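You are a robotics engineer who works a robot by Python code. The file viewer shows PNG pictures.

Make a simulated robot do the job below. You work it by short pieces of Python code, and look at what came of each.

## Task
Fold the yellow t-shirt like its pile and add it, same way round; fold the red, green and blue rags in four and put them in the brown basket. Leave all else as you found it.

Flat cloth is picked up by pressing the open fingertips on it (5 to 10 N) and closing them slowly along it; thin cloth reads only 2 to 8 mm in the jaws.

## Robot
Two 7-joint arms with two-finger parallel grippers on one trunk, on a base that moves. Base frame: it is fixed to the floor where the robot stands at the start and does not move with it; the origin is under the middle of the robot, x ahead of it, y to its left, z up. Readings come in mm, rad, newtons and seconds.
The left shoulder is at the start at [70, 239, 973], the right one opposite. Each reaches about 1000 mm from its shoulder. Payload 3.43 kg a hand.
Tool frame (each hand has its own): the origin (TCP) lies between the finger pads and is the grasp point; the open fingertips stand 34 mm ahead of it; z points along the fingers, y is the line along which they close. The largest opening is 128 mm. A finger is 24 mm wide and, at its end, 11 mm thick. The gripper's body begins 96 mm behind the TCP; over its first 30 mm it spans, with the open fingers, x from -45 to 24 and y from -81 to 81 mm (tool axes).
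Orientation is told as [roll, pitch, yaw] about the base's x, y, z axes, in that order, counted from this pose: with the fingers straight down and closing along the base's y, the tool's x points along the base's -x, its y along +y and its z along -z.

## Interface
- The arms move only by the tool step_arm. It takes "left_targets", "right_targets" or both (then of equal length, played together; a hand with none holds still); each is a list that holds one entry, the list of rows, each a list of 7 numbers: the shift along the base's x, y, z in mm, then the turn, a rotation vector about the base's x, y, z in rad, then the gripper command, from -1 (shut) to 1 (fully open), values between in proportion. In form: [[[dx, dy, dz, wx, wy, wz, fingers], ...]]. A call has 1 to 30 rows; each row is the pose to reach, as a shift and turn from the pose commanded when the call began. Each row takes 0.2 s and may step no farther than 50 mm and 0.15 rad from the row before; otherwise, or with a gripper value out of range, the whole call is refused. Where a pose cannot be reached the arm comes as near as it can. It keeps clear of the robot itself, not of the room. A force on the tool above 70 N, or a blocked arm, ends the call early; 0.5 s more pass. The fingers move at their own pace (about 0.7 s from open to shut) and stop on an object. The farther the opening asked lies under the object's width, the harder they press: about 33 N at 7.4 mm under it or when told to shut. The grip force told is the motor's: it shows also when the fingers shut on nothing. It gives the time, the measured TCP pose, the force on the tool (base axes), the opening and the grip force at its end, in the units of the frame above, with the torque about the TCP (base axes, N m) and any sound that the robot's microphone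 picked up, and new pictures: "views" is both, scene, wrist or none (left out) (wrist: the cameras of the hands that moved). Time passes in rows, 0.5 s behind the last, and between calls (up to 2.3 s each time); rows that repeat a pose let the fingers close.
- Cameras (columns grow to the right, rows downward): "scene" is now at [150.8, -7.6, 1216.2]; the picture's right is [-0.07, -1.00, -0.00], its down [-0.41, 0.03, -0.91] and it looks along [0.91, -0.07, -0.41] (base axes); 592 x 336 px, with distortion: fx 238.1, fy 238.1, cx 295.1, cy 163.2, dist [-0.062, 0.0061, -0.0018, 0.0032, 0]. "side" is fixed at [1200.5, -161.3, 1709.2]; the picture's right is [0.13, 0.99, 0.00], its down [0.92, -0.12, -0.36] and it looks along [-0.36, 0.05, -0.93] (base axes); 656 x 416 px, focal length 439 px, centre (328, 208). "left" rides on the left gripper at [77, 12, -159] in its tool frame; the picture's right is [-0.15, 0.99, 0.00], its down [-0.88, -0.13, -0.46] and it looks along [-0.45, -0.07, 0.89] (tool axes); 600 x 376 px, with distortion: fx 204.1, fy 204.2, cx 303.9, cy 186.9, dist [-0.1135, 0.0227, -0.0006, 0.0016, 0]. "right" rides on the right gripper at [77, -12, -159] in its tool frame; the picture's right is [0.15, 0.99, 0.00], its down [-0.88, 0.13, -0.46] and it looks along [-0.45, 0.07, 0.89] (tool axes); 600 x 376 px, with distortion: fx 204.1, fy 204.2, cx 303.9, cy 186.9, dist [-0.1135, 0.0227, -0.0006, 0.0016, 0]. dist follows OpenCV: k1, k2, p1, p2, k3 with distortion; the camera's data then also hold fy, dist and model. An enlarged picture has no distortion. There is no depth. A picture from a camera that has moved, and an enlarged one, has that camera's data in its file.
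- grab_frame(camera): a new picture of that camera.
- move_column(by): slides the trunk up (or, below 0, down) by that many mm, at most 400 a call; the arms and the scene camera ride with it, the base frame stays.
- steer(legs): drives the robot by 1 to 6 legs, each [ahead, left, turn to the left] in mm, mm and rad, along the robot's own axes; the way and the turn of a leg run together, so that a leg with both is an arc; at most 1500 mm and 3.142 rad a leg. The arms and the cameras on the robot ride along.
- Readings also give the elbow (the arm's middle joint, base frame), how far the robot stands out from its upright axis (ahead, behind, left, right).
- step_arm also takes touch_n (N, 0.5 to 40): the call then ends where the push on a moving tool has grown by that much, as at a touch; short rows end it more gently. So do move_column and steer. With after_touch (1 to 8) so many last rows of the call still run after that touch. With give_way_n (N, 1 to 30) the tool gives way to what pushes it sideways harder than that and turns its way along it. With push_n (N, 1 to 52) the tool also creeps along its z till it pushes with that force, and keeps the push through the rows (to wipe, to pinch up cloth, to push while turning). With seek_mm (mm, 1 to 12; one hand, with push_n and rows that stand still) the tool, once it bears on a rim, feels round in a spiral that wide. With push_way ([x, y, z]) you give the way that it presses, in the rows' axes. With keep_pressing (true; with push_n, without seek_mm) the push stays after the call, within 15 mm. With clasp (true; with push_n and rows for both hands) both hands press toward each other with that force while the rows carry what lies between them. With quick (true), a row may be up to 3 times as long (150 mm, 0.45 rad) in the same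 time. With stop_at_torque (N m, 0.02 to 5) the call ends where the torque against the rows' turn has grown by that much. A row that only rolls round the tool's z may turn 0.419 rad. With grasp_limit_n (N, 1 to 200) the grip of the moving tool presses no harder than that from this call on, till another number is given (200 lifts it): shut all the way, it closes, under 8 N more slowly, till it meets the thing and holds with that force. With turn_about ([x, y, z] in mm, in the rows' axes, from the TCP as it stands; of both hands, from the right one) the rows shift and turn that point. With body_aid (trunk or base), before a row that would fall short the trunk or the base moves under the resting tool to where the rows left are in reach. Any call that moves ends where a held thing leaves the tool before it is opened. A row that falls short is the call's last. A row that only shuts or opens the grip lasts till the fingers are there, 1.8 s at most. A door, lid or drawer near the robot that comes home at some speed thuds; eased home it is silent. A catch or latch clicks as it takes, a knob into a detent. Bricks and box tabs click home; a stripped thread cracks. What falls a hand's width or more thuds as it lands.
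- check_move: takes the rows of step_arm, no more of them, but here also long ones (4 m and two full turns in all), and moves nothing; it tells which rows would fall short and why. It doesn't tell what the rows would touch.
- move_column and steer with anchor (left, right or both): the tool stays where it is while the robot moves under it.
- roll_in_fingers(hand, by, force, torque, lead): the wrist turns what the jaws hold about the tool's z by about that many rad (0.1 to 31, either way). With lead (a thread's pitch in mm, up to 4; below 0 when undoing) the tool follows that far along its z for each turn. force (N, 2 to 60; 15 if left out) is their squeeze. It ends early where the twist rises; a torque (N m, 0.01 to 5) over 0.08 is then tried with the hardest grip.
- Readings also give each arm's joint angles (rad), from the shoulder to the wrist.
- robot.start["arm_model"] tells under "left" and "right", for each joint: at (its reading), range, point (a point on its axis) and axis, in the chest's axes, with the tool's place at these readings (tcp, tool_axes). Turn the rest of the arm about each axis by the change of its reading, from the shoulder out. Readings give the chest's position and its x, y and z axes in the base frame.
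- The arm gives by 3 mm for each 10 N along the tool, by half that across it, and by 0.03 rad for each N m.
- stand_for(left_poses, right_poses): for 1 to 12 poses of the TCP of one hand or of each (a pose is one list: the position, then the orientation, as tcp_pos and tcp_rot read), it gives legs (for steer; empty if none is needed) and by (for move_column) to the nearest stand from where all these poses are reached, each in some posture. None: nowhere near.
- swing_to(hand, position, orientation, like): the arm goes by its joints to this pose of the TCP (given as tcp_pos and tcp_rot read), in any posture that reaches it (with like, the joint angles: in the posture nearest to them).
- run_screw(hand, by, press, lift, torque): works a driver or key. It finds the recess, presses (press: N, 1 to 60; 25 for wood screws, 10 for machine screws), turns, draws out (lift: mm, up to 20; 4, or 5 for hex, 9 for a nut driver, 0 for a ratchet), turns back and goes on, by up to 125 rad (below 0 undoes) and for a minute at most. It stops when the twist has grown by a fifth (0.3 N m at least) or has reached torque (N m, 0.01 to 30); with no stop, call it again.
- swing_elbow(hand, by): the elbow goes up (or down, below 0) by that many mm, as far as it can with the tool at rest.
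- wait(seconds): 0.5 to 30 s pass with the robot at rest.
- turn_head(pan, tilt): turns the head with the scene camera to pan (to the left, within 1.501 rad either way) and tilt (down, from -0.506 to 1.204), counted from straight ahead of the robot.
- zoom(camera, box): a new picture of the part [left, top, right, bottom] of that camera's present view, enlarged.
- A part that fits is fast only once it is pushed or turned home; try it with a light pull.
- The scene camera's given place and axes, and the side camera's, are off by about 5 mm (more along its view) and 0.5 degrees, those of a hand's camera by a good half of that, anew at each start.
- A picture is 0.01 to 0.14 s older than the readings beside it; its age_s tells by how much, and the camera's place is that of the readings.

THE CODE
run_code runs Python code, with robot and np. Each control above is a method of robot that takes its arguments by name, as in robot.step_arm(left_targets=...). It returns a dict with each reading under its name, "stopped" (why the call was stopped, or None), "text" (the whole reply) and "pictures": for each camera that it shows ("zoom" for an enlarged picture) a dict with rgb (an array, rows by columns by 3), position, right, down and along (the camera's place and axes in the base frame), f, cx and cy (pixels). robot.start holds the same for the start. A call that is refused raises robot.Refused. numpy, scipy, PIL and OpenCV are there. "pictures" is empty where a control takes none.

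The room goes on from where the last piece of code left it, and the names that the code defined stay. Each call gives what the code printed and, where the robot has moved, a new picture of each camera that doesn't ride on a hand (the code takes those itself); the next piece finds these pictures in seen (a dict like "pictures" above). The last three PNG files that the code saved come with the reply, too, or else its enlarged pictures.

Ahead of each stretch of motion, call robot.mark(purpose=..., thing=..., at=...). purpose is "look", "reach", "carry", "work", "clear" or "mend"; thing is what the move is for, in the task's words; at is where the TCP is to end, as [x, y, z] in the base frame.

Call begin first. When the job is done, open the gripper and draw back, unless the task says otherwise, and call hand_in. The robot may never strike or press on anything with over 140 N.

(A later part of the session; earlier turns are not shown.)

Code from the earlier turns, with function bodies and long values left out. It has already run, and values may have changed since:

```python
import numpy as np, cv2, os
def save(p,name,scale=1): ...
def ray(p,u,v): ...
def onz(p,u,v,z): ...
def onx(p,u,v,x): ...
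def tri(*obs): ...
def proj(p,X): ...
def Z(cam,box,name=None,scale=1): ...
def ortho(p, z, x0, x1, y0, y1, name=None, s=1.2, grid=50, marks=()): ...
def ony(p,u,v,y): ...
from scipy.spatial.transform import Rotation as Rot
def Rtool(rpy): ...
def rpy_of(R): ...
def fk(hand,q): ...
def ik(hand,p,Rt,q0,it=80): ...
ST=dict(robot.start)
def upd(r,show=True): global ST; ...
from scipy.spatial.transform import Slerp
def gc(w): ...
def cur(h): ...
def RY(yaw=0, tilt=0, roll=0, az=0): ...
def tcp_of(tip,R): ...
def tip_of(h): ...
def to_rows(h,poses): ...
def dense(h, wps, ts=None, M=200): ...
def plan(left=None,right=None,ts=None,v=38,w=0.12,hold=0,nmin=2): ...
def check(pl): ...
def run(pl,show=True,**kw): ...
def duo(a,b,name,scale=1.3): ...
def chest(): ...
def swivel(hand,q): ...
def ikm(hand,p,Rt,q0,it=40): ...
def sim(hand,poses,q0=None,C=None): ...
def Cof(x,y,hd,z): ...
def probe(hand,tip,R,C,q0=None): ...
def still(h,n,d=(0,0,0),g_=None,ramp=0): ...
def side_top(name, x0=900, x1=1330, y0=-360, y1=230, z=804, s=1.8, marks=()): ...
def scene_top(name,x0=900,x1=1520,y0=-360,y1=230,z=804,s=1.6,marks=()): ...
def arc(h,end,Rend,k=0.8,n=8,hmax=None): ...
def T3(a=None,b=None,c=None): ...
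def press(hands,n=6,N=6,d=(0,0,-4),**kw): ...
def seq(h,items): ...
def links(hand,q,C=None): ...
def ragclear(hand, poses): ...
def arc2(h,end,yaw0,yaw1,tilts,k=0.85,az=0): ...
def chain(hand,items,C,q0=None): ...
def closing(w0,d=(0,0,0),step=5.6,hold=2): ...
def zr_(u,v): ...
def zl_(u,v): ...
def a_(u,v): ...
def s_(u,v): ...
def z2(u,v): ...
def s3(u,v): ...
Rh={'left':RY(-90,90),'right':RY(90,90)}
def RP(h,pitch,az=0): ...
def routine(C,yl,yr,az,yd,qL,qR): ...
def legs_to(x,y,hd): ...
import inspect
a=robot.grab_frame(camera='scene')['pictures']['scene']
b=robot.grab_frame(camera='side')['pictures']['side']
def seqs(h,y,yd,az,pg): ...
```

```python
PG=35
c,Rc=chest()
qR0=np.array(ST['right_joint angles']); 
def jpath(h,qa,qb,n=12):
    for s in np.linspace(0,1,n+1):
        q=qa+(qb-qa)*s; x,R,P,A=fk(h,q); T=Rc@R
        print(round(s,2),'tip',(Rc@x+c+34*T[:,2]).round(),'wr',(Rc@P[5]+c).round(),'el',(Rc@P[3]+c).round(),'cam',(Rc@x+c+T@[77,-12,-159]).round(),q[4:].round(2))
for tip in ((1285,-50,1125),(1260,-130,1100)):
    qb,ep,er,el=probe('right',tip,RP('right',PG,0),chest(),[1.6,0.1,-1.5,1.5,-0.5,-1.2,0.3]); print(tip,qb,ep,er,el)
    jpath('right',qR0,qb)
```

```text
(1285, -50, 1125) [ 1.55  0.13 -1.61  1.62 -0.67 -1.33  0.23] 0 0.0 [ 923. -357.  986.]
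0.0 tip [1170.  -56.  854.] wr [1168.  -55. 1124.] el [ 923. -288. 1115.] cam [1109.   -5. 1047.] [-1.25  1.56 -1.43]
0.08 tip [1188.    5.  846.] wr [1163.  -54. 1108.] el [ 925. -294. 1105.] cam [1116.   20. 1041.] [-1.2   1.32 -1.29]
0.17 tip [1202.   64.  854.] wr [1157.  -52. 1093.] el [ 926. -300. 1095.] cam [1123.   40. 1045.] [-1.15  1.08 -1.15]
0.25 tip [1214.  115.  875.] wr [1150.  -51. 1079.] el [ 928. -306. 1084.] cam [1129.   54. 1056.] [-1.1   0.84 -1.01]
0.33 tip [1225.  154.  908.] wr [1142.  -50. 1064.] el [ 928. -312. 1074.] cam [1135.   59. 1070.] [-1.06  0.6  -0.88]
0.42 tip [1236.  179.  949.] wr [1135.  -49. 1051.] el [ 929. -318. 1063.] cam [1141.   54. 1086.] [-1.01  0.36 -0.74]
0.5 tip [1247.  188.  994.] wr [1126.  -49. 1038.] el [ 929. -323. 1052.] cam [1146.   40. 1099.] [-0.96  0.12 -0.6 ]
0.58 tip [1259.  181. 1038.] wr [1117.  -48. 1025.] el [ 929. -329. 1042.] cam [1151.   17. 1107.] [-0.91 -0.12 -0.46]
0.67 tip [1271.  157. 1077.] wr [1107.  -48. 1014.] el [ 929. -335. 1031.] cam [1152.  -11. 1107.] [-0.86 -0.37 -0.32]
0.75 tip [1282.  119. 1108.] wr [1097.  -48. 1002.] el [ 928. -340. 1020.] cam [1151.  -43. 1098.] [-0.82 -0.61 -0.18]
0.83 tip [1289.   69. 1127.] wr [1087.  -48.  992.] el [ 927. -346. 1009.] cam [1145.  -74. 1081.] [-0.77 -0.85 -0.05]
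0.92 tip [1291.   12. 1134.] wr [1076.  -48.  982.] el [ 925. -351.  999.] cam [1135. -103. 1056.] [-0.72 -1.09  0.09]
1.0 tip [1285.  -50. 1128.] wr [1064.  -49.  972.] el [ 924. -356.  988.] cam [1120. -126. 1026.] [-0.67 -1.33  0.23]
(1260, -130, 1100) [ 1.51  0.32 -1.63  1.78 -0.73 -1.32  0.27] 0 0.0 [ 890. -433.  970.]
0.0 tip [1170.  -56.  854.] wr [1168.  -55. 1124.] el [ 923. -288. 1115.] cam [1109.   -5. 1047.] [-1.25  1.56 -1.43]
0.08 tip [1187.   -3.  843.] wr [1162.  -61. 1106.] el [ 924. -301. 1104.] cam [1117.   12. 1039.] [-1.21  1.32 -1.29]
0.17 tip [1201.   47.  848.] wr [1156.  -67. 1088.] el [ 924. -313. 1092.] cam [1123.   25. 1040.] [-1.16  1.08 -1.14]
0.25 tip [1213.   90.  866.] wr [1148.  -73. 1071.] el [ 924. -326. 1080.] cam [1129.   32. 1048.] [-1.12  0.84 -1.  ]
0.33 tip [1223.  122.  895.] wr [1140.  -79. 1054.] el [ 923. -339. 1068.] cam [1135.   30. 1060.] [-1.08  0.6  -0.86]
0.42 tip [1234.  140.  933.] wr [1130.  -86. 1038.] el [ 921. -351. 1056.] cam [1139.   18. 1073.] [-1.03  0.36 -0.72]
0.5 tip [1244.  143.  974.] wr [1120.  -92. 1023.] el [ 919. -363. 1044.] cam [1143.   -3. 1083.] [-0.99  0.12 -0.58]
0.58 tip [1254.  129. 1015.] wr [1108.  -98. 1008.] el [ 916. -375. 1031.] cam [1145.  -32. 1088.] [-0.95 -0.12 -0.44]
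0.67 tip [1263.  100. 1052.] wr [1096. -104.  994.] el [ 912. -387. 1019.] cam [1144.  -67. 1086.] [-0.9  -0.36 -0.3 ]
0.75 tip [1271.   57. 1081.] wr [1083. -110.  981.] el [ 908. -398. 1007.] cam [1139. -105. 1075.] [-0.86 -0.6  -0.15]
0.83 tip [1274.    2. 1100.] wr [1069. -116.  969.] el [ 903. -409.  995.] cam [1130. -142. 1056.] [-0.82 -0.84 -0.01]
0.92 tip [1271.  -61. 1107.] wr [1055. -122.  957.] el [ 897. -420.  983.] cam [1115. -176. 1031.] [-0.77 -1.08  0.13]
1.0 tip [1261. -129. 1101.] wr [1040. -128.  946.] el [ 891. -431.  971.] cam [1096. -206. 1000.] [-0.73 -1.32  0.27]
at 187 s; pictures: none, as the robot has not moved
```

```python
def smooth_s(n):
    sp=np.ones(n); sp[[0,-1]]=0.35; sp[[1,-2]]=0.75
    return np.cumsum(sp)/sp.sum()
tipR=(1275,-48,1125); tipL=(1272,130,1120)
qb,ep,er,el=probe('right',tipR,RP('right',PG,0),chest(),[1.75,0.1,-1.8,1.5,-0.6,-1.3,0.5]); print(qb,el)
qb,_,_,_=ikm('right',Rc.T@(tcp_of(tipR,RP('right',PG,0))-c),Rc.T@RP('right',PG,0),qb)
qm=(qR0+qb)/2; x,R,P,A=fk('right',qm); Jw=np.cross(A[:4],P[5]-P[:4]).T
bump=np.r_[np.linalg.pinv(Jw)@(Rc.T@np.array([-15,-105,25.])),0,0,0]; print(bump.round(2))
n=26; S_=smooth_s(n); PR=[]
off0=cur('right')[0]-(Rc@fk('right',qR0)[0]+c)
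for s in S_:
    q=qR0+(qb-qR0)*s+bump*np.sin(np.pi*s); x,R,P,A=fk('right',q)
    PR.append((Rc@x+c+off0*(1-s),Rc@R,gc(52+(80-52)*s)))
# left: pitch up about the wrist, which sinks and comes inward late
wl0=tip_of('left')-270*cur('left')[1][:,2]; wl1=np.array(tipL)-270*RP('left',PG)[:,2]; PL=[]
for s in S_:
    Rl=RP('left',-90+(PG+90)*s); w_=wl0+(wl1-wl0)*np.array([s**0.6,s**3,s]); PL.append((w_+236*Rl[:,2],Rl,gc(44+36*s)))
pl={'left':PL,'right':PR}
for i,(a,b,sl_,sr) in enumerate(zip(PL,PR,sim('left',PL),sim('right',PR))):
    if i%2==1: print(i,'L',(a[0]+34*a[1][:,2]).round(),sl_[3].round(),sl_[0][3:].round(2),round(sl_[1]),'R',(b[0]+34*b[1][:,2]).round(),sr[3].round(),sr[0][4:].round(2),round(sr[1]))
for h in pl:
    rw=np.array(to_rows(h,pl[h])); P_=np.array([cur(h)[0]]+[p[0] for p in pl[h]]); R_=np.array([cur(h)[1]]+[p[1] for p in pl[h]])
    print(h,np.linalg.norm(np.diff(P_,axis=0),axis=1).max().round(1),Rot.from_matrix(R_[1:]@R_[:-1].transpose(0,2,1)).magnitude().max().round(3))
_=check(pl)
```

```text
[ 1.71  0.11 -1.82  1.66 -0.55 -1.47  0.38] [ 923. -350. 1048.]
[ 0.05  0.24 -0.    0.2   0.    0.    0.  ]
1 L [1119.  180.  888.] [ 952.  488. 1141.] [ 1.95  1.84 -1.55 -0.34] 0 R [1183.  -39.  850.] [ 923. -305. 1106.] [-1.26  1.45 -1.35] 0
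3 L [1160.  180.  880.] [ 952.  491. 1136.] [ 1.99  1.65 -1.47 -0.3 ] 0 R [1196.   -6.  859.] [ 919. -337. 1091.] [-1.26  1.25 -1.18] 0
5 L [1200.  180.  881.] [ 953.  493. 1131.] [ 2.02  1.45 -1.39 -0.24] 0 R [1206.   24.  881.] [ 914. -365. 1073.] [-1.27  1.05 -1.  ] 0
7 L [1237.  179.  890.] [ 954.  494. 1126.] [ 2.05  1.24 -1.34 -0.17] 0 R [1214.   50.  913.] [ 908. -388. 1055.] [-1.29  0.84 -0.8 ] 0
9 L [1270.  177.  906.] [ 956.  494. 1120.] [ 2.07  1.02 -1.3  -0.09] 0 R [1221.   68.  954.] [ 903. -405. 1039.] [-1.33  0.63 -0.58] 0
11 L [1296.  175.  928.] [ 959.  493. 1113.] [ 2.1   0.79 -1.3  -0.01] 0 R [1229.   78.  997.] [ 898. -416. 1032.] [-1.41  0.39 -0.3 ] 0
13 L [1316.  172.  954.] [ 963.  491. 1106.] [ 2.11  0.57 -1.31  0.08] 0 R [1239.   78. 1040.] [ 896. -421. 1023.] [-1.89  0.18  0.38] 0
15 L [1327.  168.  984.] [ 968.  487. 1099.] [ 2.13  0.35 -1.35  0.15] 0 R [1251.   69. 1077.] [ 901. -390.  908.] [-2.28  0.35  0.66] 0
17 L [1330.  162. 1016.] [ 974.  482. 1092.] [ 2.14  0.13 -1.4   0.22] 0 R [1263.   53. 1107.] [ 893. -316.  816.] [-2.49  0.46  0.73] 0
19 L [1324.  155. 1048.] [ 981.  475. 1086.] [ 2.14 -0.07 -1.48  0.27] 0 R [1273.   29. 1126.] [ 872. -213.  760.] [-2.63  0.5   0.71] 0
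21 L [1310.  147. 1079.] [ 988.  466. 1081.] [ 2.15 -0.27 -1.56  0.3 ] 0 R [1.279e+03 1.000e+00 1.134e+03] [ 848. -138.  742.] [-2.84  0.42  0.85] 0
23 L [1288.  137. 1106.] [ 997.  457. 1068.] [ 2.15 -0.47 -1.65  0.28] 0 R [1279.  -30. 1131.] [ 821. -136.  711.] [-2.84  0.35  0.84] 99
25 L [1272.  130. 1120.] [1001.  456. 1039.] [ 2.14 -0.61 -1.65  0.21] 0 R [1275.  -48. 1125.] [ 808. -135.  697.] [-2.84  0.3   0.83] 142
left 18.2 0.09
right 19.0 0.156
26 rows; right hand would fall short: row 22, 23 (row 22: the arm would meet the robot's body; short by 8.0 mm and 0.105 rad; another posture of the arm reaches the last pose; with body_aid the robot looks for a place from which the rows are in reach)
at 187 s; pictures: scene, side
```

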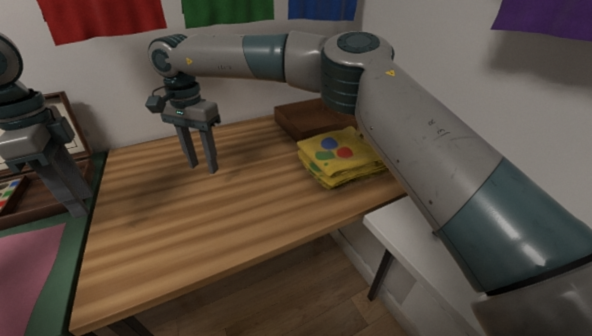

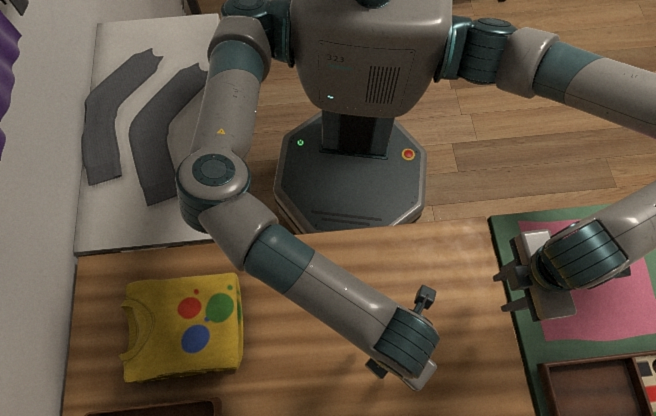

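```python
def jdev(h,qa,qb):
    P_=np.array([Rc@fk(h,qa+(qb-qa)*s)[0]+c for s in np.linspace(0,1,30)]); u=P_[-1]-P_[0]; L_=np.linalg.norm(u); u/=L_
    t=np.clip((P_-P_[0])@u,0,L_); return np.linalg.norm(P_-P_[0]-np.outer(t,u),axis=1).max().round(),P_[:,2].min().round()
for tip,pt,az in (((1255,-60,1105),30,20),((1260,-50,1100),25,22),((1265,-70,1110),30,15)):
    qb,ep,er,el=probe('right',tip,RP('right',pt,az),chest(),[1.78,0.25,-1.8,1.7,-0.6,-1.1,0.5]); print(tip,qb,ep,er,el,jdev('right',qR0,qb))
tip=(1260,-50,1100); qb,ep,er,el=probe('right',tip,RP('right',25,22),chest(),[1.78,0.25,-1.8,1.7,-0.6,-1.1,0.5])
jpath('right',qR0,qb)
```

```text
(1255, -60, 1105) [ 1.76  0.35 -1.87  1.82 -0.67 -1.07  0.49] 0 0.0 [ 881. -440. 1065.] (np.float64(155.0), np.float64(880.0))
(1260, -50, 1100) [ 1.79  0.35 -1.87  1.83 -0.57 -1.    0.49] 0 0.0 [ 878. -440. 1078.] (np.float64(153.0), np.float64(882.0))
(1265, -70, 1110) [ 1.75  0.32 -1.85  1.8  -0.61 -1.15  0.46] 0 0.0 [ 887. -430. 1062.] (np.float64(169.0), np.float64(881.0))
0.0 tip [1170.  -56.  854.] wr [1168.  -55. 1124.] el [ 923. -288. 1115.] cam [1109.   -5. 1047.] [-1.25  1.56 -1.43]
0.08 tip [1183.  -14.  848.] wr [1161.  -62. 1113.] el [ 921. -301. 1113.] cam [1115.    9. 1044.] [-1.19  1.35 -1.27]
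0.17 tip [1193.   26.  853.] wr [1153.  -70. 1102.] el [ 919. -315. 1110.] cam [1121.   20. 1048.] [-1.14  1.14 -1.11]
0.25 tip [1201.   62.  867.] wr [1144.  -78. 1091.] el [ 917. -328. 1108.] cam [1127.   25. 1058.] [-1.08  0.92 -0.95]
0.33 tip [1208.   90.  889.] wr [1135.  -86. 1079.] el [ 914. -341. 1105.] cam [1133.   23. 1071.] [-1.02  0.71 -0.79]
0.42 tip [1215.  110.  917.] wr [1125.  -94. 1068.] el [ 911. -354. 1102.] cam [1139.   13. 1084.] [-0.97  0.5  -0.63]
0.5 tip [1223.  120.  949.] wr [1114. -103. 1057.] el [ 907. -367. 1099.] cam [1144.   -5. 1096.] [-0.91  0.28 -0.47]
0.58 tip [1231.  118.  983.] wr [1102. -111. 1046.] el [ 903. -380. 1096.] cam [1148.  -30. 1104.] [-0.85  0.07 -0.31]
0.67 tip [1239.  105. 1016.] wr [1090. -119. 1035.] el [ 899. -393. 1092.] cam [1150.  -61. 1105.] [-0.8  -0.15 -0.15]
0.75 tip [1248.   80. 1046.] wr [1077. -128. 1024.] el [ 894. -405. 1089.] cam [1148.  -95. 1100.] [-0.74 -0.36  0.01]
0.83 tip [1255.   44. 1071.] wr [1063. -136. 1014.] el [ 889. -417. 1086.] cam [1143. -130. 1088.] [-0.68 -0.57  0.17]
0.92 tip [1260.   -0. 1089.] wr [1048. -145. 1004.] el [ 883. -430. 1082.] cam [1133. -164. 1070.] [-0.63 -0.79  0.33]
1.0 tip [1260.  -53. 1100.] wr [1032. -153.  994.] el [ 877. -441. 1079.] cam [1118. -196. 1047.] [-0.57 -1.    0.49]
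at 187 s; pictures: none, as the robot has not moved
```

```python
robot.mark(purpose='reach',thing='red rag',at=[1312,-48,1172])
Rt=RP('right',25,22)
r=upd(robot.swing_to(hand='right',position=tcp_of(tip,Rt).tolist(),orientation=list(map(float,rpy_of(Rt))),like=qb.tolist()))
a=robot.grab_frame(camera='right')['pictures']['right']; save(a,'a.png',1.8); HR0=a
```

```text
Traceback (most recent call last):
  File "code85", line 3, in <module>
    r=upd(robot.swing_to(hand='right',position=tcp_of(tip,Rt).tolist(),orientation=list(map(float,rpy_of(Rt))),like=qb.tolist()))
          ~~~~~~~~~~~~~~^^^^^^^^^^^^^^^^^^^^^^^^^^^^^^^^^^^^^^^^^^^^^^^^^^^^^^^^^^^^^^^^^^^^^^^^^^^^^^^^^^^^^^^^^^^^^^^^^^^^^^^^
Refused: it found no way there; nothing moved
at 187 s; pictures: scene, side
```

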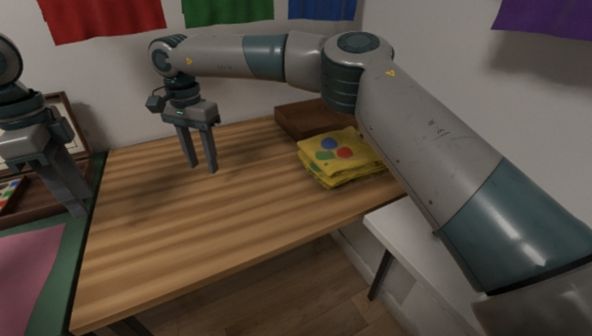

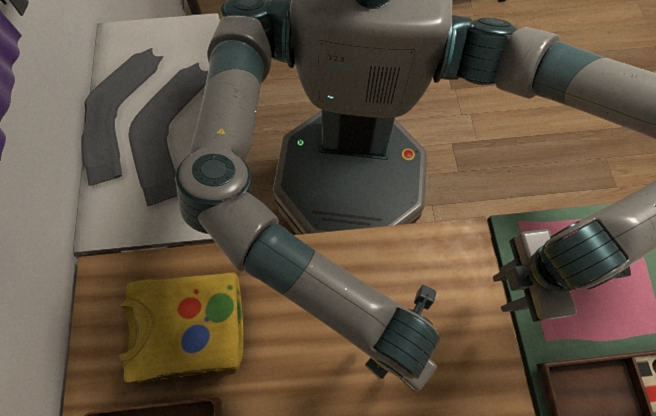

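```python
for tip,pt,az in (((1255,-110,1100),25,22),((1260,-150,1100),25,20),((1275,-170,1110),25,12)):
    qb,ep,er,el=probe('right',tip,RP('right',pt,az),chest(),[1.7,0.3,-1.75,1.7,-0.6,-1.1,0.5]); print(tip,qb,ep,er,el,jdev('right',qR0,qb))
    jpath('right',qR0,qb,6)
print(rpy_of(RP('right',25,22)), np.abs(Rtool(rpy_of(RP('right',25,22)))-RP('right',25,22)).max())
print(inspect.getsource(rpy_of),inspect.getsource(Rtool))
```

```text
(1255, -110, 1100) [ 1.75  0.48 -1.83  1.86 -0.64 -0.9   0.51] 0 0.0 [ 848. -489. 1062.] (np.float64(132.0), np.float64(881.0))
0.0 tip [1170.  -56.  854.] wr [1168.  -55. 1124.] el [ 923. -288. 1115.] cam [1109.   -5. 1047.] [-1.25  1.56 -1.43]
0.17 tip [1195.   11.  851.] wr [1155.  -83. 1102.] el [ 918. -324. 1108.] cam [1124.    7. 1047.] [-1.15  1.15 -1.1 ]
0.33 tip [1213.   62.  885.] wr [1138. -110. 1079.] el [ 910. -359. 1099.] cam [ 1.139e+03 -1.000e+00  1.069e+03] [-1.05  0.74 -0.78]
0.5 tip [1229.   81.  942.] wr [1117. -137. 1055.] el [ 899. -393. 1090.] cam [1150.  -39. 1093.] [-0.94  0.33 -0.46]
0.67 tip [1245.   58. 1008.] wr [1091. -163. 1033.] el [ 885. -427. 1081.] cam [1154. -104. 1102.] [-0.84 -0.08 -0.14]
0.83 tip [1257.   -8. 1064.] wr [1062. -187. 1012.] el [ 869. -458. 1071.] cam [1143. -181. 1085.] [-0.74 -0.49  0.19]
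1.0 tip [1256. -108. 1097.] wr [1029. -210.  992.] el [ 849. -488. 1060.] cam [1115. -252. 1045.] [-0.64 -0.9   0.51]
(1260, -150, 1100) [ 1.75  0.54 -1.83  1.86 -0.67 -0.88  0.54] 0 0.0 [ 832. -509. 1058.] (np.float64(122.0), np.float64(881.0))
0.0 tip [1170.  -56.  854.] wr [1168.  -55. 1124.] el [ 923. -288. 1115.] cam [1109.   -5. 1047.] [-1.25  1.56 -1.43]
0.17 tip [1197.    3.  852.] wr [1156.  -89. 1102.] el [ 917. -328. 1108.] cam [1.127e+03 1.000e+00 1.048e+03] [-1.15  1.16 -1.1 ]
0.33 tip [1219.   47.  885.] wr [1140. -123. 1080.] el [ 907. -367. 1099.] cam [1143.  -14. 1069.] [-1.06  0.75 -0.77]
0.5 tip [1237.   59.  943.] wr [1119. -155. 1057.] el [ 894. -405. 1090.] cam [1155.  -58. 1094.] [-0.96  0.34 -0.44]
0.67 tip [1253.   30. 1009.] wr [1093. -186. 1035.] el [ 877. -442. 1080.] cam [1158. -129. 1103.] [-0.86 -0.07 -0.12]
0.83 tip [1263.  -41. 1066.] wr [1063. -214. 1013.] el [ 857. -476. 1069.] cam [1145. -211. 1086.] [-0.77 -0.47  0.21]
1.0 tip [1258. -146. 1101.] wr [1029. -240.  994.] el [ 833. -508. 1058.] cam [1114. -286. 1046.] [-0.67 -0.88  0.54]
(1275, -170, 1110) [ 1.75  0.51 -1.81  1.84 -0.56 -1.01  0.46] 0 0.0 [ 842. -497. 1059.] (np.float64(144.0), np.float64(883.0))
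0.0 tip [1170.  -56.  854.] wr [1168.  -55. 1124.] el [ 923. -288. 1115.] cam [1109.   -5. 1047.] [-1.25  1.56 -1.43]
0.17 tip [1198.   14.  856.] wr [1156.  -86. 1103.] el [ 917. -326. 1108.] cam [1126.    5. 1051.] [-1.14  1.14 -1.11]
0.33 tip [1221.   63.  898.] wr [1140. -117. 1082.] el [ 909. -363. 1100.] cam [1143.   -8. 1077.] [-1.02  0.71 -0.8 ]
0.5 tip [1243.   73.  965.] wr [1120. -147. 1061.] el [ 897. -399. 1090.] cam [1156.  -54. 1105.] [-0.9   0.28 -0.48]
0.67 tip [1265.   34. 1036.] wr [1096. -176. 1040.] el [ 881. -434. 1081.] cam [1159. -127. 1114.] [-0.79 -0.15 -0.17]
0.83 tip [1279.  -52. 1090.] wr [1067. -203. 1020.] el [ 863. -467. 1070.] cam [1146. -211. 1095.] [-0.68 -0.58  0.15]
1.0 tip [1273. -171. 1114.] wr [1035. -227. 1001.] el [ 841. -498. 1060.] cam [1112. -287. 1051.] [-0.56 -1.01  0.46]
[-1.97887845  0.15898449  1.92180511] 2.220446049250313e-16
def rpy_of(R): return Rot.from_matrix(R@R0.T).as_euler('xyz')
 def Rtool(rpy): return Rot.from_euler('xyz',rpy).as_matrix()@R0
at 187 s; pictures: none, as the robot has not moved
```

```python
tip=(1255,-110,1100); Rt=RP('right',25,22)
qb,ep,er,el=probe('right',tip,Rt,chest(),[1.7,0.3,-1.75,1.7,-0.6,-1.1,0.5])
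try:
    r=upd(robot.swing_to(hand='right',position=tcp_of(tip,Rt).tolist(),orientation=list(map(float,rpy_of(Rt))),like=qb.tolist()))
    a=robot.grab_frame(camera='right')['pictures']['right']; save(a,'a.png',1.8); HR0=a
except robot.Refused as e: print(e)
```

```text
it found no way there; nothing moved
at 187 s; pictures: scene, side
```

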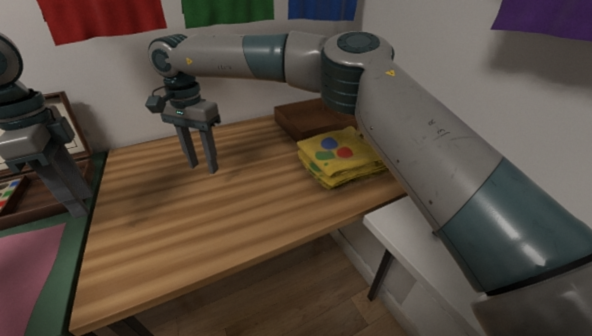

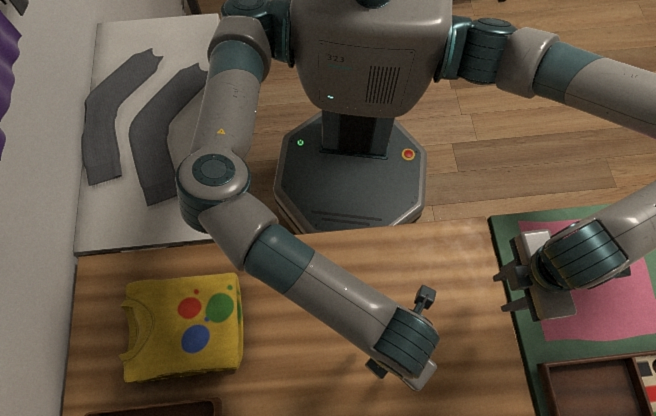

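```python
def flip_path(h,q0,wfun,q567,S_,gfun):
    q=np.array(q0,float); out=[]; c,Rc=chest()
    for s in S_:
        qt=q.copy(); qt[4:]=q567(s); W=Rc.T@(wfun(s)-c)
        for k in range(8):
            x,R,P,A=fk(h,qt); Jw=np.cross(A[:4],P[5]-P[:4]).T; qt[:4]+=np.linalg.pinv(Jw)@(W-P[5])
        x,R,P,A=fk(h,qt); q,ep,er,el=ikm(h,x,R,q,it=6); out.append((Rc@x+c,Rc@R,gfun(s)))
    return out
w0=links('right',qR0)[2]; w1=np.array(tipR)-270*RP('right',PG)[:,2]
wf=lambda s: w0+(w1-w0)*s+np.array([-10,-105,25.])*np.sin(np.pi*s)
qe=np.array([-0.55,-1.47,0.38])
n=28; S_=smooth_s(n)
for it in range(3):
    PR=flip_path('right',qR0,wf,lambda s:qR0[4:]+(qe-qR0[4:])*s,S_,lambda s:gc(52+28*s))
    qf=sim('right',PR)[-1][0]; qq,_,_,_=ikm('right',Rc.T@(tcp_of(tipR,RP('right',PG))-c),Rc.T@RP('right',PG),qf); qe=qq[4:]
PR=[(p+off0*(1-s),R_,g_) for (p,R_,g_),s in zip(PR,S_)]
PR[-1]=(tcp_of(tipR,RP('right',PG)),RP('right',PG),PR[-1][2])
PL=[]
for s in S_:
    Rl=RP('left',-90+(PG+90)*s); w_=wl0+(wl1-wl0)*np.array([s**0.6,s**4,s])+np.array([0,12,0])*np.sin(np.pi*s); PL.append((w_+236*Rl[:,2],Rl,gc(44+36*s)))
pl={'left':PL,'right':PR}
for i,(a,b,sl_,sr) in enumerate(zip(PL,PR,sim('left',PL),sim('right',PR))):
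    if i%2==1 or 11<i<17: print(i,'L',(a[0]+34*a[1][:,2]).round(),'R',(b[0]+34*b[1][:,2]).round(),sr[3].round(),sr[0][4:].round(2),round(sr[1]))
for h in pl:
    P_=np.array([cur(h)[0]]+[p[0] for p in pl[h]]); R_=np.array([cur(h)[1]]+[p[1] for p in pl[h]])
    print(h,np.linalg.norm(np.diff(P_,axis=0),axis=1).max().round(1),Rot.from_matrix(R_[1:]@R_[:-1].transpose(0,2,1)).magnitude().max().round(3))
r=check(pl); print([k for k in r])
```

```text
1 L [1117.  182.  888.] R [1180.  -44.  849.] [ 922. -304. 1107.] [-1.26  1.47 -1.38] 0
3 L [1155.  184.  881.] R [1187.   -7.  858.] [ 919. -336. 1090.] [-1.25  1.29 -1.28] 0
5 L [1193.  187.  881.] R [1191.   34.  886.] [ 916. -362. 1066.] [-1.22  1.09 -1.17] 0
7 L [1228.  189.  887.] R [1195.   68.  930.] [ 912. -383. 1040.] [-1.19  0.9  -1.07] 0
9 L [1259.  190.  900.] R [1199.   89.  983.] [ 908. -397. 1013.] [-1.17  0.7  -0.97] 0
11 L [1286.  190.  918.] R [1205.   96. 1040.] [ 905. -405.  987.] [-1.14  0.5  -0.87] 0
12 L [1297.  190.  929.] R [1207.   94. 1067.] [ 904. -407.  975.] [-1.12  0.4  -0.82] 0
13 L [1307.  189.  941.] R [1210.   90. 1092.] [ 902. -408.  964.] [-1.11  0.3  -0.76] 0
14 L [1315.  188.  953.] R [1214.   83. 1114.] [ 901. -408.  955.] [-1.1   0.19 -0.71] 0
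15 L [1321.  186.  967.] R [1217.   75. 1132.] [ 901. -408.  947.] [-1.08  0.09 -0.66] 0
16 L [1326.  184.  981.] R [1221.   67. 1146.] [ 900. -407.  943.] [-1.05 -0.02 -0.62] 0
17 L [1329.  182.  995.] R [1225.   60. 1155.] [ 900. -406.  940.] [-1.02 -0.12 -0.59] 0
19 L [1329.  175. 1025.] R [1233.   45. 1167.] [ 901. -396.  922.] [-0.95 -0.29 -0.55] 0
21 L [1322.  166. 1054.] R [1244.   15. 1179.] [ 902. -370.  880.] [-0.92 -0.45 -0.49] 0
23 L [1308.  154. 1082.] R [1262.  -31. 1172.] [ 896. -327.  828.] [-0.92 -0.64 -0.39] 0
25 L [1286.  139. 1108.] R [1282.  -79. 1129.] [ 886. -284.  791.] [-0.9  -0.87 -0.24] 0
27 L [1272.  130. 1120.] R [1275.  -48. 1125.] [ 893. -298.  809.] [-0.92 -0.9  -0.26] 0
left 16.9 0.083
right 43.4 0.272
28 rows; right hand would fall short: row 24 (row 24: the arm is stretched; short by 16.0 mm and 4.206 rad; another posture of the arm reaches the last pose; with body_aid the robot looks for a place from which the rows are in reach)
['stopped', 'text', 'right hand would fall short', 'pictures']
at 187 s; pictures: scene, side
```

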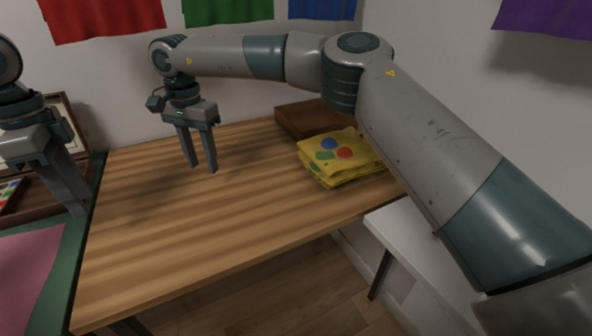

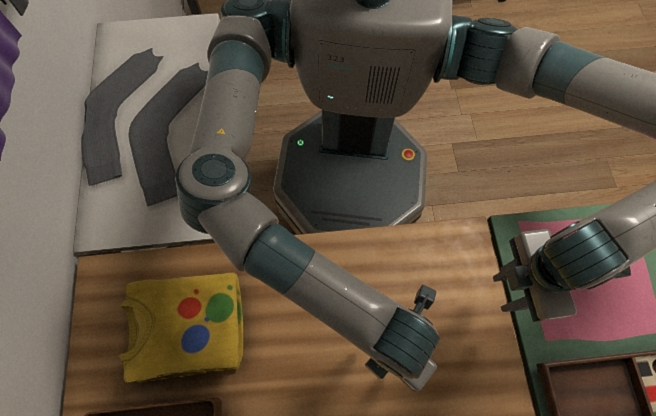

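```python
from scipy.optimize import least_squares
from scipy.spatial.transform import RotationSpline
import time
def to_rows(h,poses):
    p0,Rc_=cur(h); rows=[]; last=np.zeros(3)
    for p,R,g_ in poses:
        v=Rot.from_matrix(R@Rc_.T).as_rotvec(); nv=np.linalg.norm(v)
        if nv>2:
            v2=v-2*np.pi*v/nv
            if np.linalg.norm(v2-last)<np.linalg.norm(v-last): v=v2
        last=v; rows.append([*map(float,np.array(p)-p0),*map(float,v),float(g_)])
    return rows
qb=np.array([1.71,0.11,-1.82,1.66,-0.55,-1.47,0.38])
knots=np.array([0,.25,.5,.75,1]); Rk0=[]
for s in knots: Rk0.append(Rc@fk('right',qR0+(qb-qR0)*s+bump*np.sin(np.pi*s))[1])
Rk0[0]=cur('right')[1]; Rk0[-1]=RP('right',PG)
w0=tip_of('right')-270*cur('right')[1][:,2]
def mk(v,S_):
    Rk=[Rk0[0]]+[Rot.from_rotvec(v[3*i:3*i+3]).as_matrix()@Rk0[i+1] for i in range(3)]+[Rk0[-1]]
    Rs=RotationSpline(knots,Rot.from_matrix(Rk))(np.clip(S_,0,1)).as_matrix()
    return [(w0+(w1-w0)*s+(np.array([-10,-105,25.])+100*v[9:12])*np.sin(np.pi*s)+236*R_[:,2],R_,gc(52+28*s)) for s,R_ in zip(S_,Rs)]
def fast(h,poses,q0):
    q=np.array(q0,float); out=[]
    for p,R_,g_ in poses:
        q,ep,er,el=ik(h,Rc.T@(p-c),Rc.T@R_,q,it=5); out.append((q.copy(),Rc@el+c))
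    return out
def res(v,upto):
    S2=np.linspace(0,1,25)[1:]; S2=S2[S2<=upto]; o=fast('right',mk(v,S2),qR0); Q=np.array([x[0] for x in o]); E=np.array([x[1] for x in o])
    q6d=qR0[5]+(qb[5]-qR0[5])*S2
    return np.r_[(E[:,2]-(1115-50*S2))/60,(Q[:,5]-q6d)/0.5,v*1.5]
v=np.zeros(12); t0=time.time()
for upto in (0.4,0.5,0.6,1.0):
    sol=least_squares(res,v,args=(upto,),diff_step=None,x_scale=0.1,max_nfev=6,jac=lambda v,u:np.array([(res(v+0.02*e,u)-res(v-0.02*e,u))/0.04 for e in np.eye(12)]).T); v=sol.x; print(upto,round(sol.cost,2),v.round(2),round(time.time()-t0))
S_=smooth_s(30); PR=mk(v,S_)
for i,(b,sr) in enumerate(zip(PR,sim('right',PR))):
    if i%2==1: print(i,'R',(b[0]+34*b[1][:,2]).round(),sr[3].round(),sr[0][4:].round(2),round(sr[1]))
```

```text
0.4 0.29 [ 0.01 -0.09 -0.32 -0.02 -0.08 -0.14  0.01  0.    0.04 -0.08  0.06  0.19] 1
0.5 0.73 [ 0.16  0.09 -0.38 -0.03 -0.08 -0.1  -0.   -0.01  0.05 -0.02  0.08  0.37] 2
0.6 1.29 [ 0.25  0.16 -0.38  0.02 -0.02 -0.08 -0.04 -0.02  0.22  0.04  0.06  0.5 ] 3
1.0 17.97 [ 0.33  0.3  -0.38  0.12 -0.01 -0.04  0.25 -0.04  0.28 -0.08  0.04  0.54] 4
1 R [1165.  -29.  857.] [ 923. -303. 1107.] [-1.19  1.49 -1.26] 0
3 R [1166.   20.  885.] [ 919. -331. 1098.] [-1.12  1.29 -0.93] 0
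5 R [1188.   54.  926.] [ 913. -355. 1092.] [-1.11  1.06 -0.63] 0
7 R [1218.   66.  972.] [ 906. -376. 1091.] [-1.16  0.82 -0.39] 0
9 R [1244.   64. 1014.] [ 899. -392. 1094.] [-1.25  0.6  -0.22] 0
11 R [1255.   63. 1054.] [ 892. -406. 1095.] [-1.36  0.41 -0.11] 0
13 R [1250.   67. 1090.] [ 889. -415. 1091.] [-1.44  0.24 -0.01] 0
15 R [1233.   77. 1127.] [ 889. -421. 1078.] [-1.45  0.08  0.09] 0
17 R [1214.   82. 1163.] [ 892. -422. 1057.] [-1.36 -0.09  0.16] 0
19 R [1206.   74. 1195.] [ 897. -418. 1030.] [-1.22 -0.27  0.21] 0
21 R [1213.   55. 1211.] [ 903. -409. 1004.] [-1.07 -0.45  0.2 ] 0
23 R [1233.   29. 1205.] [ 908. -397.  979.] [-0.93 -0.65  0.14] 0
25 R [1255.   -0. 1182.] [ 913. -381.  951.] [-0.84 -0.86  0.06] 0
27 R [1270.  -31. 1148.] [ 915. -360.  918.] [-0.81 -1.06 -0.  ] 0
29 R [1275.  -48. 1125.] [ 914. -347.  897.] [-0.81 -1.16 -0.01] 0
at 187 s; pictures: none, as the robot has not moved
```

```python
def RAE(az,el,roll):
    # fingers toward (az, el); roll 0 = right hand's camera on the outer side
    return (Rot.from_euler('z',az,degrees=True)*Rot.from_euler('y',-el,degrees=True)*Rot.from_euler('x',roll,degrees=True)).as_matrix()@Rh['right']
def ang(R_):
    d=R_[:,2]; az=np.degrees(np.arctan2(d[1],d[0])); el=np.degrees(np.arcsin(d[2])); M=RAE(az,el,0).T@R_; return round(az),round(el),round(np.degrees(np.arctan2(M[1,0],M[0,0])))
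print([ang(x) for x in Rk0])
Rk00=list(Rk0); best=[]
for init in ([(75,-50,-65),(62,-8,-35),(28,12,-15)],[(65,-45,-60),(50,0,-30),(30,38,-10)],[(80,-55,-60),(70,-15,-20),(30,0,0)]):
    Rk0=[Rk00[0]]+[RAE(*a) for a in init]+[Rk00[-1]]
    def res(v,upto):
        S2=np.linspace(0,1,25)[1:]; S2=S2[S2<=upto]; P_=mk(v,S2); o=fast('right',P_,qR0); Q=np.array([x[0] for x in o]); E=np.array([x[1] for x in o])
        q6d=np.interp(S2,[0,.55,1],[1.56,0,-1.47]); Y=np.array([(p+34*R_[:,2])[1] for p,R_,_ in P_])
        return np.r_[(E[:,2]-(1115-50*S2))/60,(Q[:,5]-q6d)/0.5,v*1.0,np.maximum(0,Y-90)/30]
    v=np.zeros(12)
    for upto in (0.5,0.6,0.75,1.0):
        sol=least_squares(res,v,args=(upto,),x_scale=0.1,max_nfev=10,jac=lambda v,u:np.array([(res(v+0.02*e,u)-res(v-0.02*e,u))/0.04 for e in np.eye(12)]).T); v=sol.x
    PR=mk(v,S_); o=sim('right',PR); print(round(sol.cost,1),v.round(2),o[-1][3].round(),o[-1][0].round(2)); best.append((sol.cost,PR,v,list(Rk0)))
_,PR,v,Rk0=min(best,key=lambda b:b[0])
for i,(b,sr) in enumerate(zip(PR,sim('right',PR))):
    if i%2==1: print(i,'R',(b[0]+34*b[1][:,2]).round(),ang(b[1]),sr[3].round(),sr[0][4:].round(2),round(sr[1]))
```

```text
[(-28, -90, 112), (65, -49, -129), (59, -10, -96), (39, 22, -54), (0, 35, 0)]
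0.2 [-0.02 -0.07 -0.16 -0.02  0.06 -0.08  0.31  0.04  0.33 -0.04 -0.01  0.06] [ 922. -348. 1056.] [ 1.73  0.11 -1.85  1.66 -0.54 -1.48  0.4 ]
0.2 [-0.12 -0.06  0.01 -0.1   0.16  0.09 -0.02  0.34  0.3   0.07 -0.05  0.07] [ 922. -348. 1055.] [ 1.73  0.11 -1.84  1.66 -0.54 -1.48  0.4 ]
0.2 [ 0.06 -0.12 -0.16  0.04 -0.08 -0.17  0.28 -0.24  0.23 -0.09  0.02  0.05] [ 922. -347. 1059.] [ 1.74  0.11 -1.86  1.66 -0.53 -1.49  0.41]
1 R [1163.  -37.  851.] (96, -83, -111) [ 923. -303. 1107.] [-1.19  1.5  -1.18] 0
3 R [1167.   -4.  859.] (82, -71, -98) [ 918. -332. 1101.] [-1.14  1.31 -0.71] 0
5 R [1190.   16.  877.] (70, -60, -84) [ 911. -357. 1100.] [-1.14  1.08 -0.26] 0
7 R [1217.   25.  900.] (61, -49, -71) [ 903. -377. 1102.] [-1.18  0.85  0.13] 0
9 R [1236.   34.  929.] (58, -39, -58) [ 896. -394. 1102.] [-1.21  0.64  0.43] 0
11 R [1244.   47.  965.] (57, -28, -48) [ 891. -408. 1097.] [-1.24  0.44  0.64] 0
13 R [1244.   60. 1005.] (57, -16, -38) [ 888. -418. 1088.] [-1.24  0.25  0.8 ] 0
15 R [1240.   70. 1046.] (57, -5, -27) [ 886. -423. 1084.] [-1.21  0.03  0.94] 0
17 R [1239.   71. 1083.] (56, 5, -16) [ 886. -421. 1088.] [-1.09 -0.21  1.03] 0
19 R [1246.   62. 1109.] (51, 14, -6) [ 890. -417. 1083.] [-0.93 -0.41  1.03] 0
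21 R [1260.   47. 1123.] (43, 20, 1) [ 895. -408. 1078.] [-0.79 -0.62  0.96] 0
23 R [1276.   24. 1126.] (32, 25, 3) [ 902. -395. 1075.] [-0.66 -0.85  0.82] 0
25 R [1285.   -4. 1126.] (20, 28, 1) [ 910. -378. 1071.] [-0.57 -1.09  0.64] 0
27 R [1282.  -33. 1126.] (7, 33, 0) [ 918. -358. 1062.] [-0.54 -1.35  0.48] 0
29 R [1275.  -48. 1125.] (0, 35, 0) [ 922. -348. 1056.] [-0.54 -1.48  0.4 ] 0
at 187 s; pictures: none, as the robot has not moved
```

```python
S_=smooth_s(34); PR=mk(v,S_); PL=[]
for s in S_:
    Rl=RP('left',-90+(PG+90)*s); w_=wl0+(wl1-wl0)*np.array([s**0.6,s**5,s])+np.array([0,15,0])*np.sin(np.pi*s); PL.append((w_+236*Rl[:,2],Rl,gc(44+36*s)))
pl={'left':PL,'right':PR}
for h in pl:
    P_=np.array([cur(h)[0]]+[p[0] for p in pl[h]]); R_=np.array([cur(h)[1]]+[p[1] for p in pl[h]])
    print(h,np.linalg.norm(np.diff(P_,axis=0),axis=1).max().round(1),Rot.from_matrix(R_[1:]@R_[:-1].transpose(0,2,1)).magnitude().max().round(3))
x,R,P,A=fk('right',qR0); J=np.r_[np.cross(A,x-P).T/300,A.T]; nv=np.linalg.svd(J)[2][-1]
for d in (-0.3,-0.15,0.15,0.3):
    o=sim('right',PR,qR0+d*nv); print(d,o[0][3].round(),o[22][3].round(),o[22][0][4:].round(2),o[-1][3].round(),o[-1][0][4:].round(2))
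print('gap y',[int(a[0][1]-(b[0]+34*b[1][:,2])[1]) for a,b in zip(PL,PR)])
r=check(pl)
```

```text
left 14.0 0.068
right 16.1 0.223
-0.3 [ 929. -294. 1087.] [ 899. -361.  863.] [-2.31  0.36  1.78] [ 808. -135.  697.] [-2.84  0.3   0.83]
-0.15 [ 928. -294. 1093.] [ 899. -364.  866.] [-2.32  0.35  1.81] [ 808. -135.  697.] [-2.84  0.3   0.83]
0.15 [ 919. -286. 1128.] [ 895. -422. 1035.] [-0.77 -0.32  0.75] [ 923. -358. 1000.] [-0.64 -1.38  0.25]
0.3 [ 915. -281. 1142.] [ 897. -421. 1010.] [-0.63 -0.27  0.53] [ 921. -358.  954.] [-0.72 -1.29  0.13]
gap y [232, 221, 207, 194, 183, 175, 170, 167, 165, 162, 159, 155, 150, 144, 138, 132, 127, 123, 120, 119, 119, 121, 123, 127, 132, 137, 143, 150, 157, 163, 169, 174, 177, 178]
34 rows; every row is in reach
at 187 s; pictures: scene, side
```

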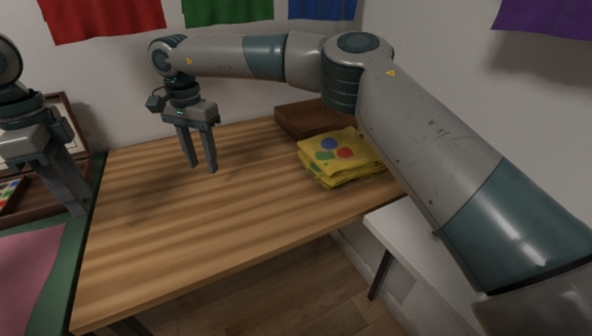

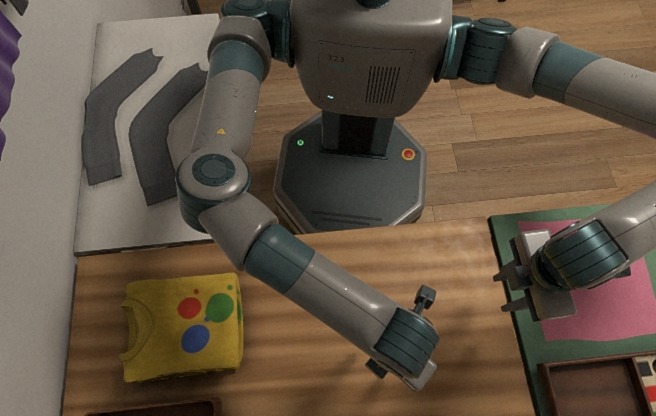

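```python
def resample(D,v=38,w=0.125,ease=(True,True)):
    # D: hand -> dense list of (tcp,R,g)
    M=len(next(iter(D.values()))); cost=np.zeros(M-1)+1e-6; A_={}
    for h,x in D.items():
        P=np.array([a[0] for a in x]); R=np.array([a[1] for a in x]); G=np.array([a[2] for a in x]); A_[h]=(P,R,G)
        cost=np.maximum(cost,np.maximum(np.linalg.norm(np.diff(P,axis=0),axis=1)/v,Rot.from_matrix(R[1:]@R[:-1].transpose(0,2,1)).magnitude()/w))
    C=np.r_[0,np.cumsum(cost)]; n=int(np.ceil(C[-1]+0.9*sum(ease))); sp=np.ones(n)
    if n>=5:
        if ease[0]: sp[0]=0.35; sp[1]=0.75
        if ease[1]: sp[-1]=0.35; sp[-2]=0.75
    idx=np.clip(np.interp(np.cumsum(sp)/sp.sum()*C[-1],C,np.arange(M)),0,M-1); out={}
    for h,(P,R,G) in A_.items():
        out[h]=list(zip(np.stack([np.interp(idx,np.arange(M),P[:,k]) for k in range(3)],1),Slerp(np.arange(M),Rot.from_matrix(R))(idx).as_matrix(),np.interp(idx,np.arange(M),G)))
    return out
def mkL(S_):
    o=[]
    for s in S_:
        Rl=RP('left',-90+(PG+90)*s); w_=wl0+(wl1-wl0)*np.array([s**0.8,s**5,s])+np.array([0,15,0])*np.sin(np.pi*s); o.append((w_+236*Rl[:,2],Rl,gc(44+36*s)))
    return o
S1=np.linspace(0,0.42,80)
pl=resample({'left':mkL(S1),'right':mk(v,S1)})
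o=sim('right',pl['right']); print(len(o),o[-1][0].round(2),o[-1][3].round())
r=run(pl)
```

```text
21 [ 1.81  0.28 -1.69  1.51 -1.24  0.37  0.7 ] [ 889. -412. 1094.]
t 192.2 stopped: None
  left [1262.0, 193.7, 937.3] [0.916, 0.0, -1.567] F [-2.9, -1.2, -1.9] w 58.8 g 0.0 elb [947.0, 507.0, 1109.0] q [2.063, 0.99, -1.957, 2.093, 0.894, -1.292, -0.089]
  right [1228.0, 25.7, 992.4] [-1.024, 0.691, 2.934] F [-2.2, -0.8, -1.8] w 63.9 g 0.1 elb [888.0, -415.0, 1098.0] q [1.822, 0.279, -1.702, 1.52, -1.265, 0.363, 0.73]
   left joints allow a turn about the tool's z of: [3.142, -3.316] | right joints allow a turn about the tool's z of: [4.363, -3.665] | robot x, y, heading: [507.9, 20.6, -0.254] | stands out: [740.0, 300.0, 660.0, 400.0] | chest position: [510.5, 21.1, 996.7]
at 192 s; pictures: scene, side
```

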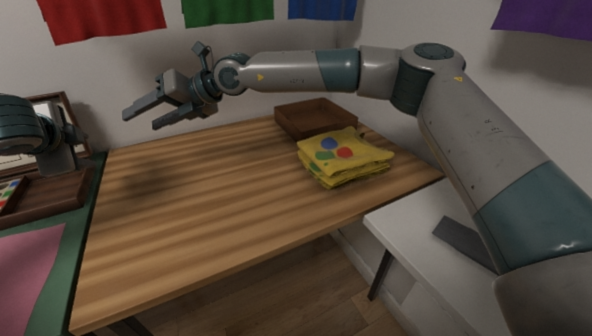

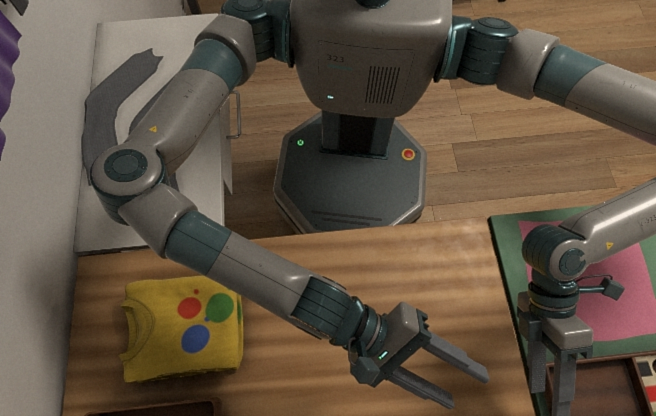

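```python
c,Rc=chest(); q1=np.array(ST['right_joint angles']); p1,R1=cur('right')
x,R,P,A=fk('right',q1); print('model err',(Rc@x+c-p1).round(1),Rot.from_matrix(Rc@R@R1.T).as_rotvec().round(3))
S2=np.linspace(0.42,1,100); base=mk(v,S2)
dR=Rot.from_matrix(R1@base[0][1].T).as_rotvec(); print(dR.round(3),(p1-base[0][0]).round(1))
nv=np.linalg.svd(np.r_[np.cross(A,x-P).T/300,A.T])[2][-1]; print(nv.round(2))
def variant(daz):
    o=[]
    for s,(p,R_,g_) in zip(S2,base):
        k=np.interp(s,[0.42,0.52,0.7,0.9],[0,1,1,0]); w_=p-236*R_[:,2]; Rn=Rot.from_euler('z',daz*k,degrees=True).as_matrix()@R_; o.append((w_+236*Rn[:,2],Rn,g_))
    return o
for daz in (-4,-3,-2,-1,0,1,2,3,4):
    pl=resample({'left':mkL(S2),'right':variant(daz)},w=0.1); o=sim('right',pl['right'])
    print(daz,len(o),'zmin',min(int(a[3][2]) for a in o),'zmax',max(int(a[3][2]) for a in o),o[-1][3].round(),o[-1][0][4:].round(2))
```

```text
model err [-3.7  1.1  3.1] [-0.001 -0.005 -0.001]
[-0.002  0.001  0.   ] [ 0.5 -0.2 -0.7]
[-0.32  0.04  0.49  0.   -0.64  0.37  0.33]
-4 21 zmin 1092 zmax 1151 [ 920. -333. 1093.] [-0.45 -1.54  0.51]
-3 21 zmin 1083 zmax 1136 [ 920. -337. 1084.] [-0.47 -1.53  0.49]
-2 22 zmin 1074 zmax 1120 [ 921. -341. 1074.] [-0.49 -1.51  0.46]
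-1 22 zmin 1064 zmax 1104 [ 922. -345. 1065.] [-0.51 -1.5   0.43]
0 22 zmin 1055 zmax 1091 [ 922. -348. 1056.] [-0.53 -1.48  0.4 ]
1 22 zmin 1047 zmax 1090 [ 923. -350. 1047.] [-0.55 -1.47  0.38]
2 22 zmin 1039 zmax 1090 [ 923. -352. 1039.] [-0.57 -1.45  0.35]
3 22 zmin 1031 zmax 1089 [ 923. -354. 1031.] [-0.58 -1.44  0.33]
4 22 zmin 1023 zmax 1089 [ 923. -355. 1024.] [-0.6  -1.42  0.31]
at 192 s; pictures: none, as the robot has not moved
```

```python
pl=resample({'left':mkL(S2),'right':variant(-1)},w=0.11); o=sim('right',pl['right']); r=check(pl)
k=[i for i,a in enumerate(o) if a[0][5]<-0.22][0]+1; print(k,o[k-1][0].round(2))
if 'every row' in r['text']:
    run({h:x[:k] for h,x in pl.items()})
    if ST['right_joint angles'][5]<-0.1 and ST['right_elbow'][2]>1000:
        run({h:x[k:] for h,x in pl.items()})
        HL=robot.grab_frame(camera='left')['pictures']['left']; HR=robot.grab_frame(camera='right')['pictures']['right']
        save(HL,'a.png',1.8); save(HR,'b.png',1.8)
```

```text
20 rows; every row is in reach
8 [ 1.84  0.29 -1.81  1.61 -1.05 -0.3   1.06]
t 194.8 stopped: None
  left [1297.2, 189.4, 990.1] [1.351, 0.002, -1.576] F [-4.1, -0.7, -2.5] w 64.6 g 0.0 elb [953.0, 507.0, 1090.0] q [1.984, 0.997, -1.965, 2.136, 0.349, -1.307, 0.099]
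  right [1225.0, 39.6, 1084.2] [-1.695, 0.236, 2.482] F [-3.9, -1.1, -1.2] w 69.7 g 0.0 elb [883.0, -419.0, 1106.0] q [1.85, 0.29, -1.812, 1.627, -1.014, -0.304, 1.037]
   left joints allow a turn about the tool's z of: [3.491, -5.061] | right joints allow a turn about the tool's z of: [5.236, -4.538] | robot x, y, heading: [507.9, 20.6, -0.254] | stands out: [770.0, 300.0, 660.0, 400.0] | chest position: [510.5, 21.1, 997.5]
t 197.7 stopped: None
  left [1243.7, 129.5, 1100.5] [2.182, -0.005, -1.571] F [-4.8, -0.6, -2.4] w 78.5 g 0.3 elb [1000.0, 449.0, 1066.0] q [1.843, 0.838, -2.014, 2.157, -0.581, -1.71, 0.272]
  right [1246.1, -47.6, 1105.4] [-2.183, 0.007, 1.569] F [-4.9, -1.5, 0.2] w 78.9 g 0.0 elb [921.0, -347.0, 1065.0] q [1.754, 0.103, -1.871, 1.674, -0.518, -1.503, 0.408]
   left joints allow a turn about the tool's z of: [3.665, -4.887] | right joints allow a turn about the tool's z of: [3.665, -4.014] | robot x, y, heading: [507.9, 20.6, -0.254] | stands out: [790.0, 300.0, 620.0, 320.0] | chest position: [510.6, 21.1, 996.5]
at 198 s; pictures: scene, side, a.png, b.png
```

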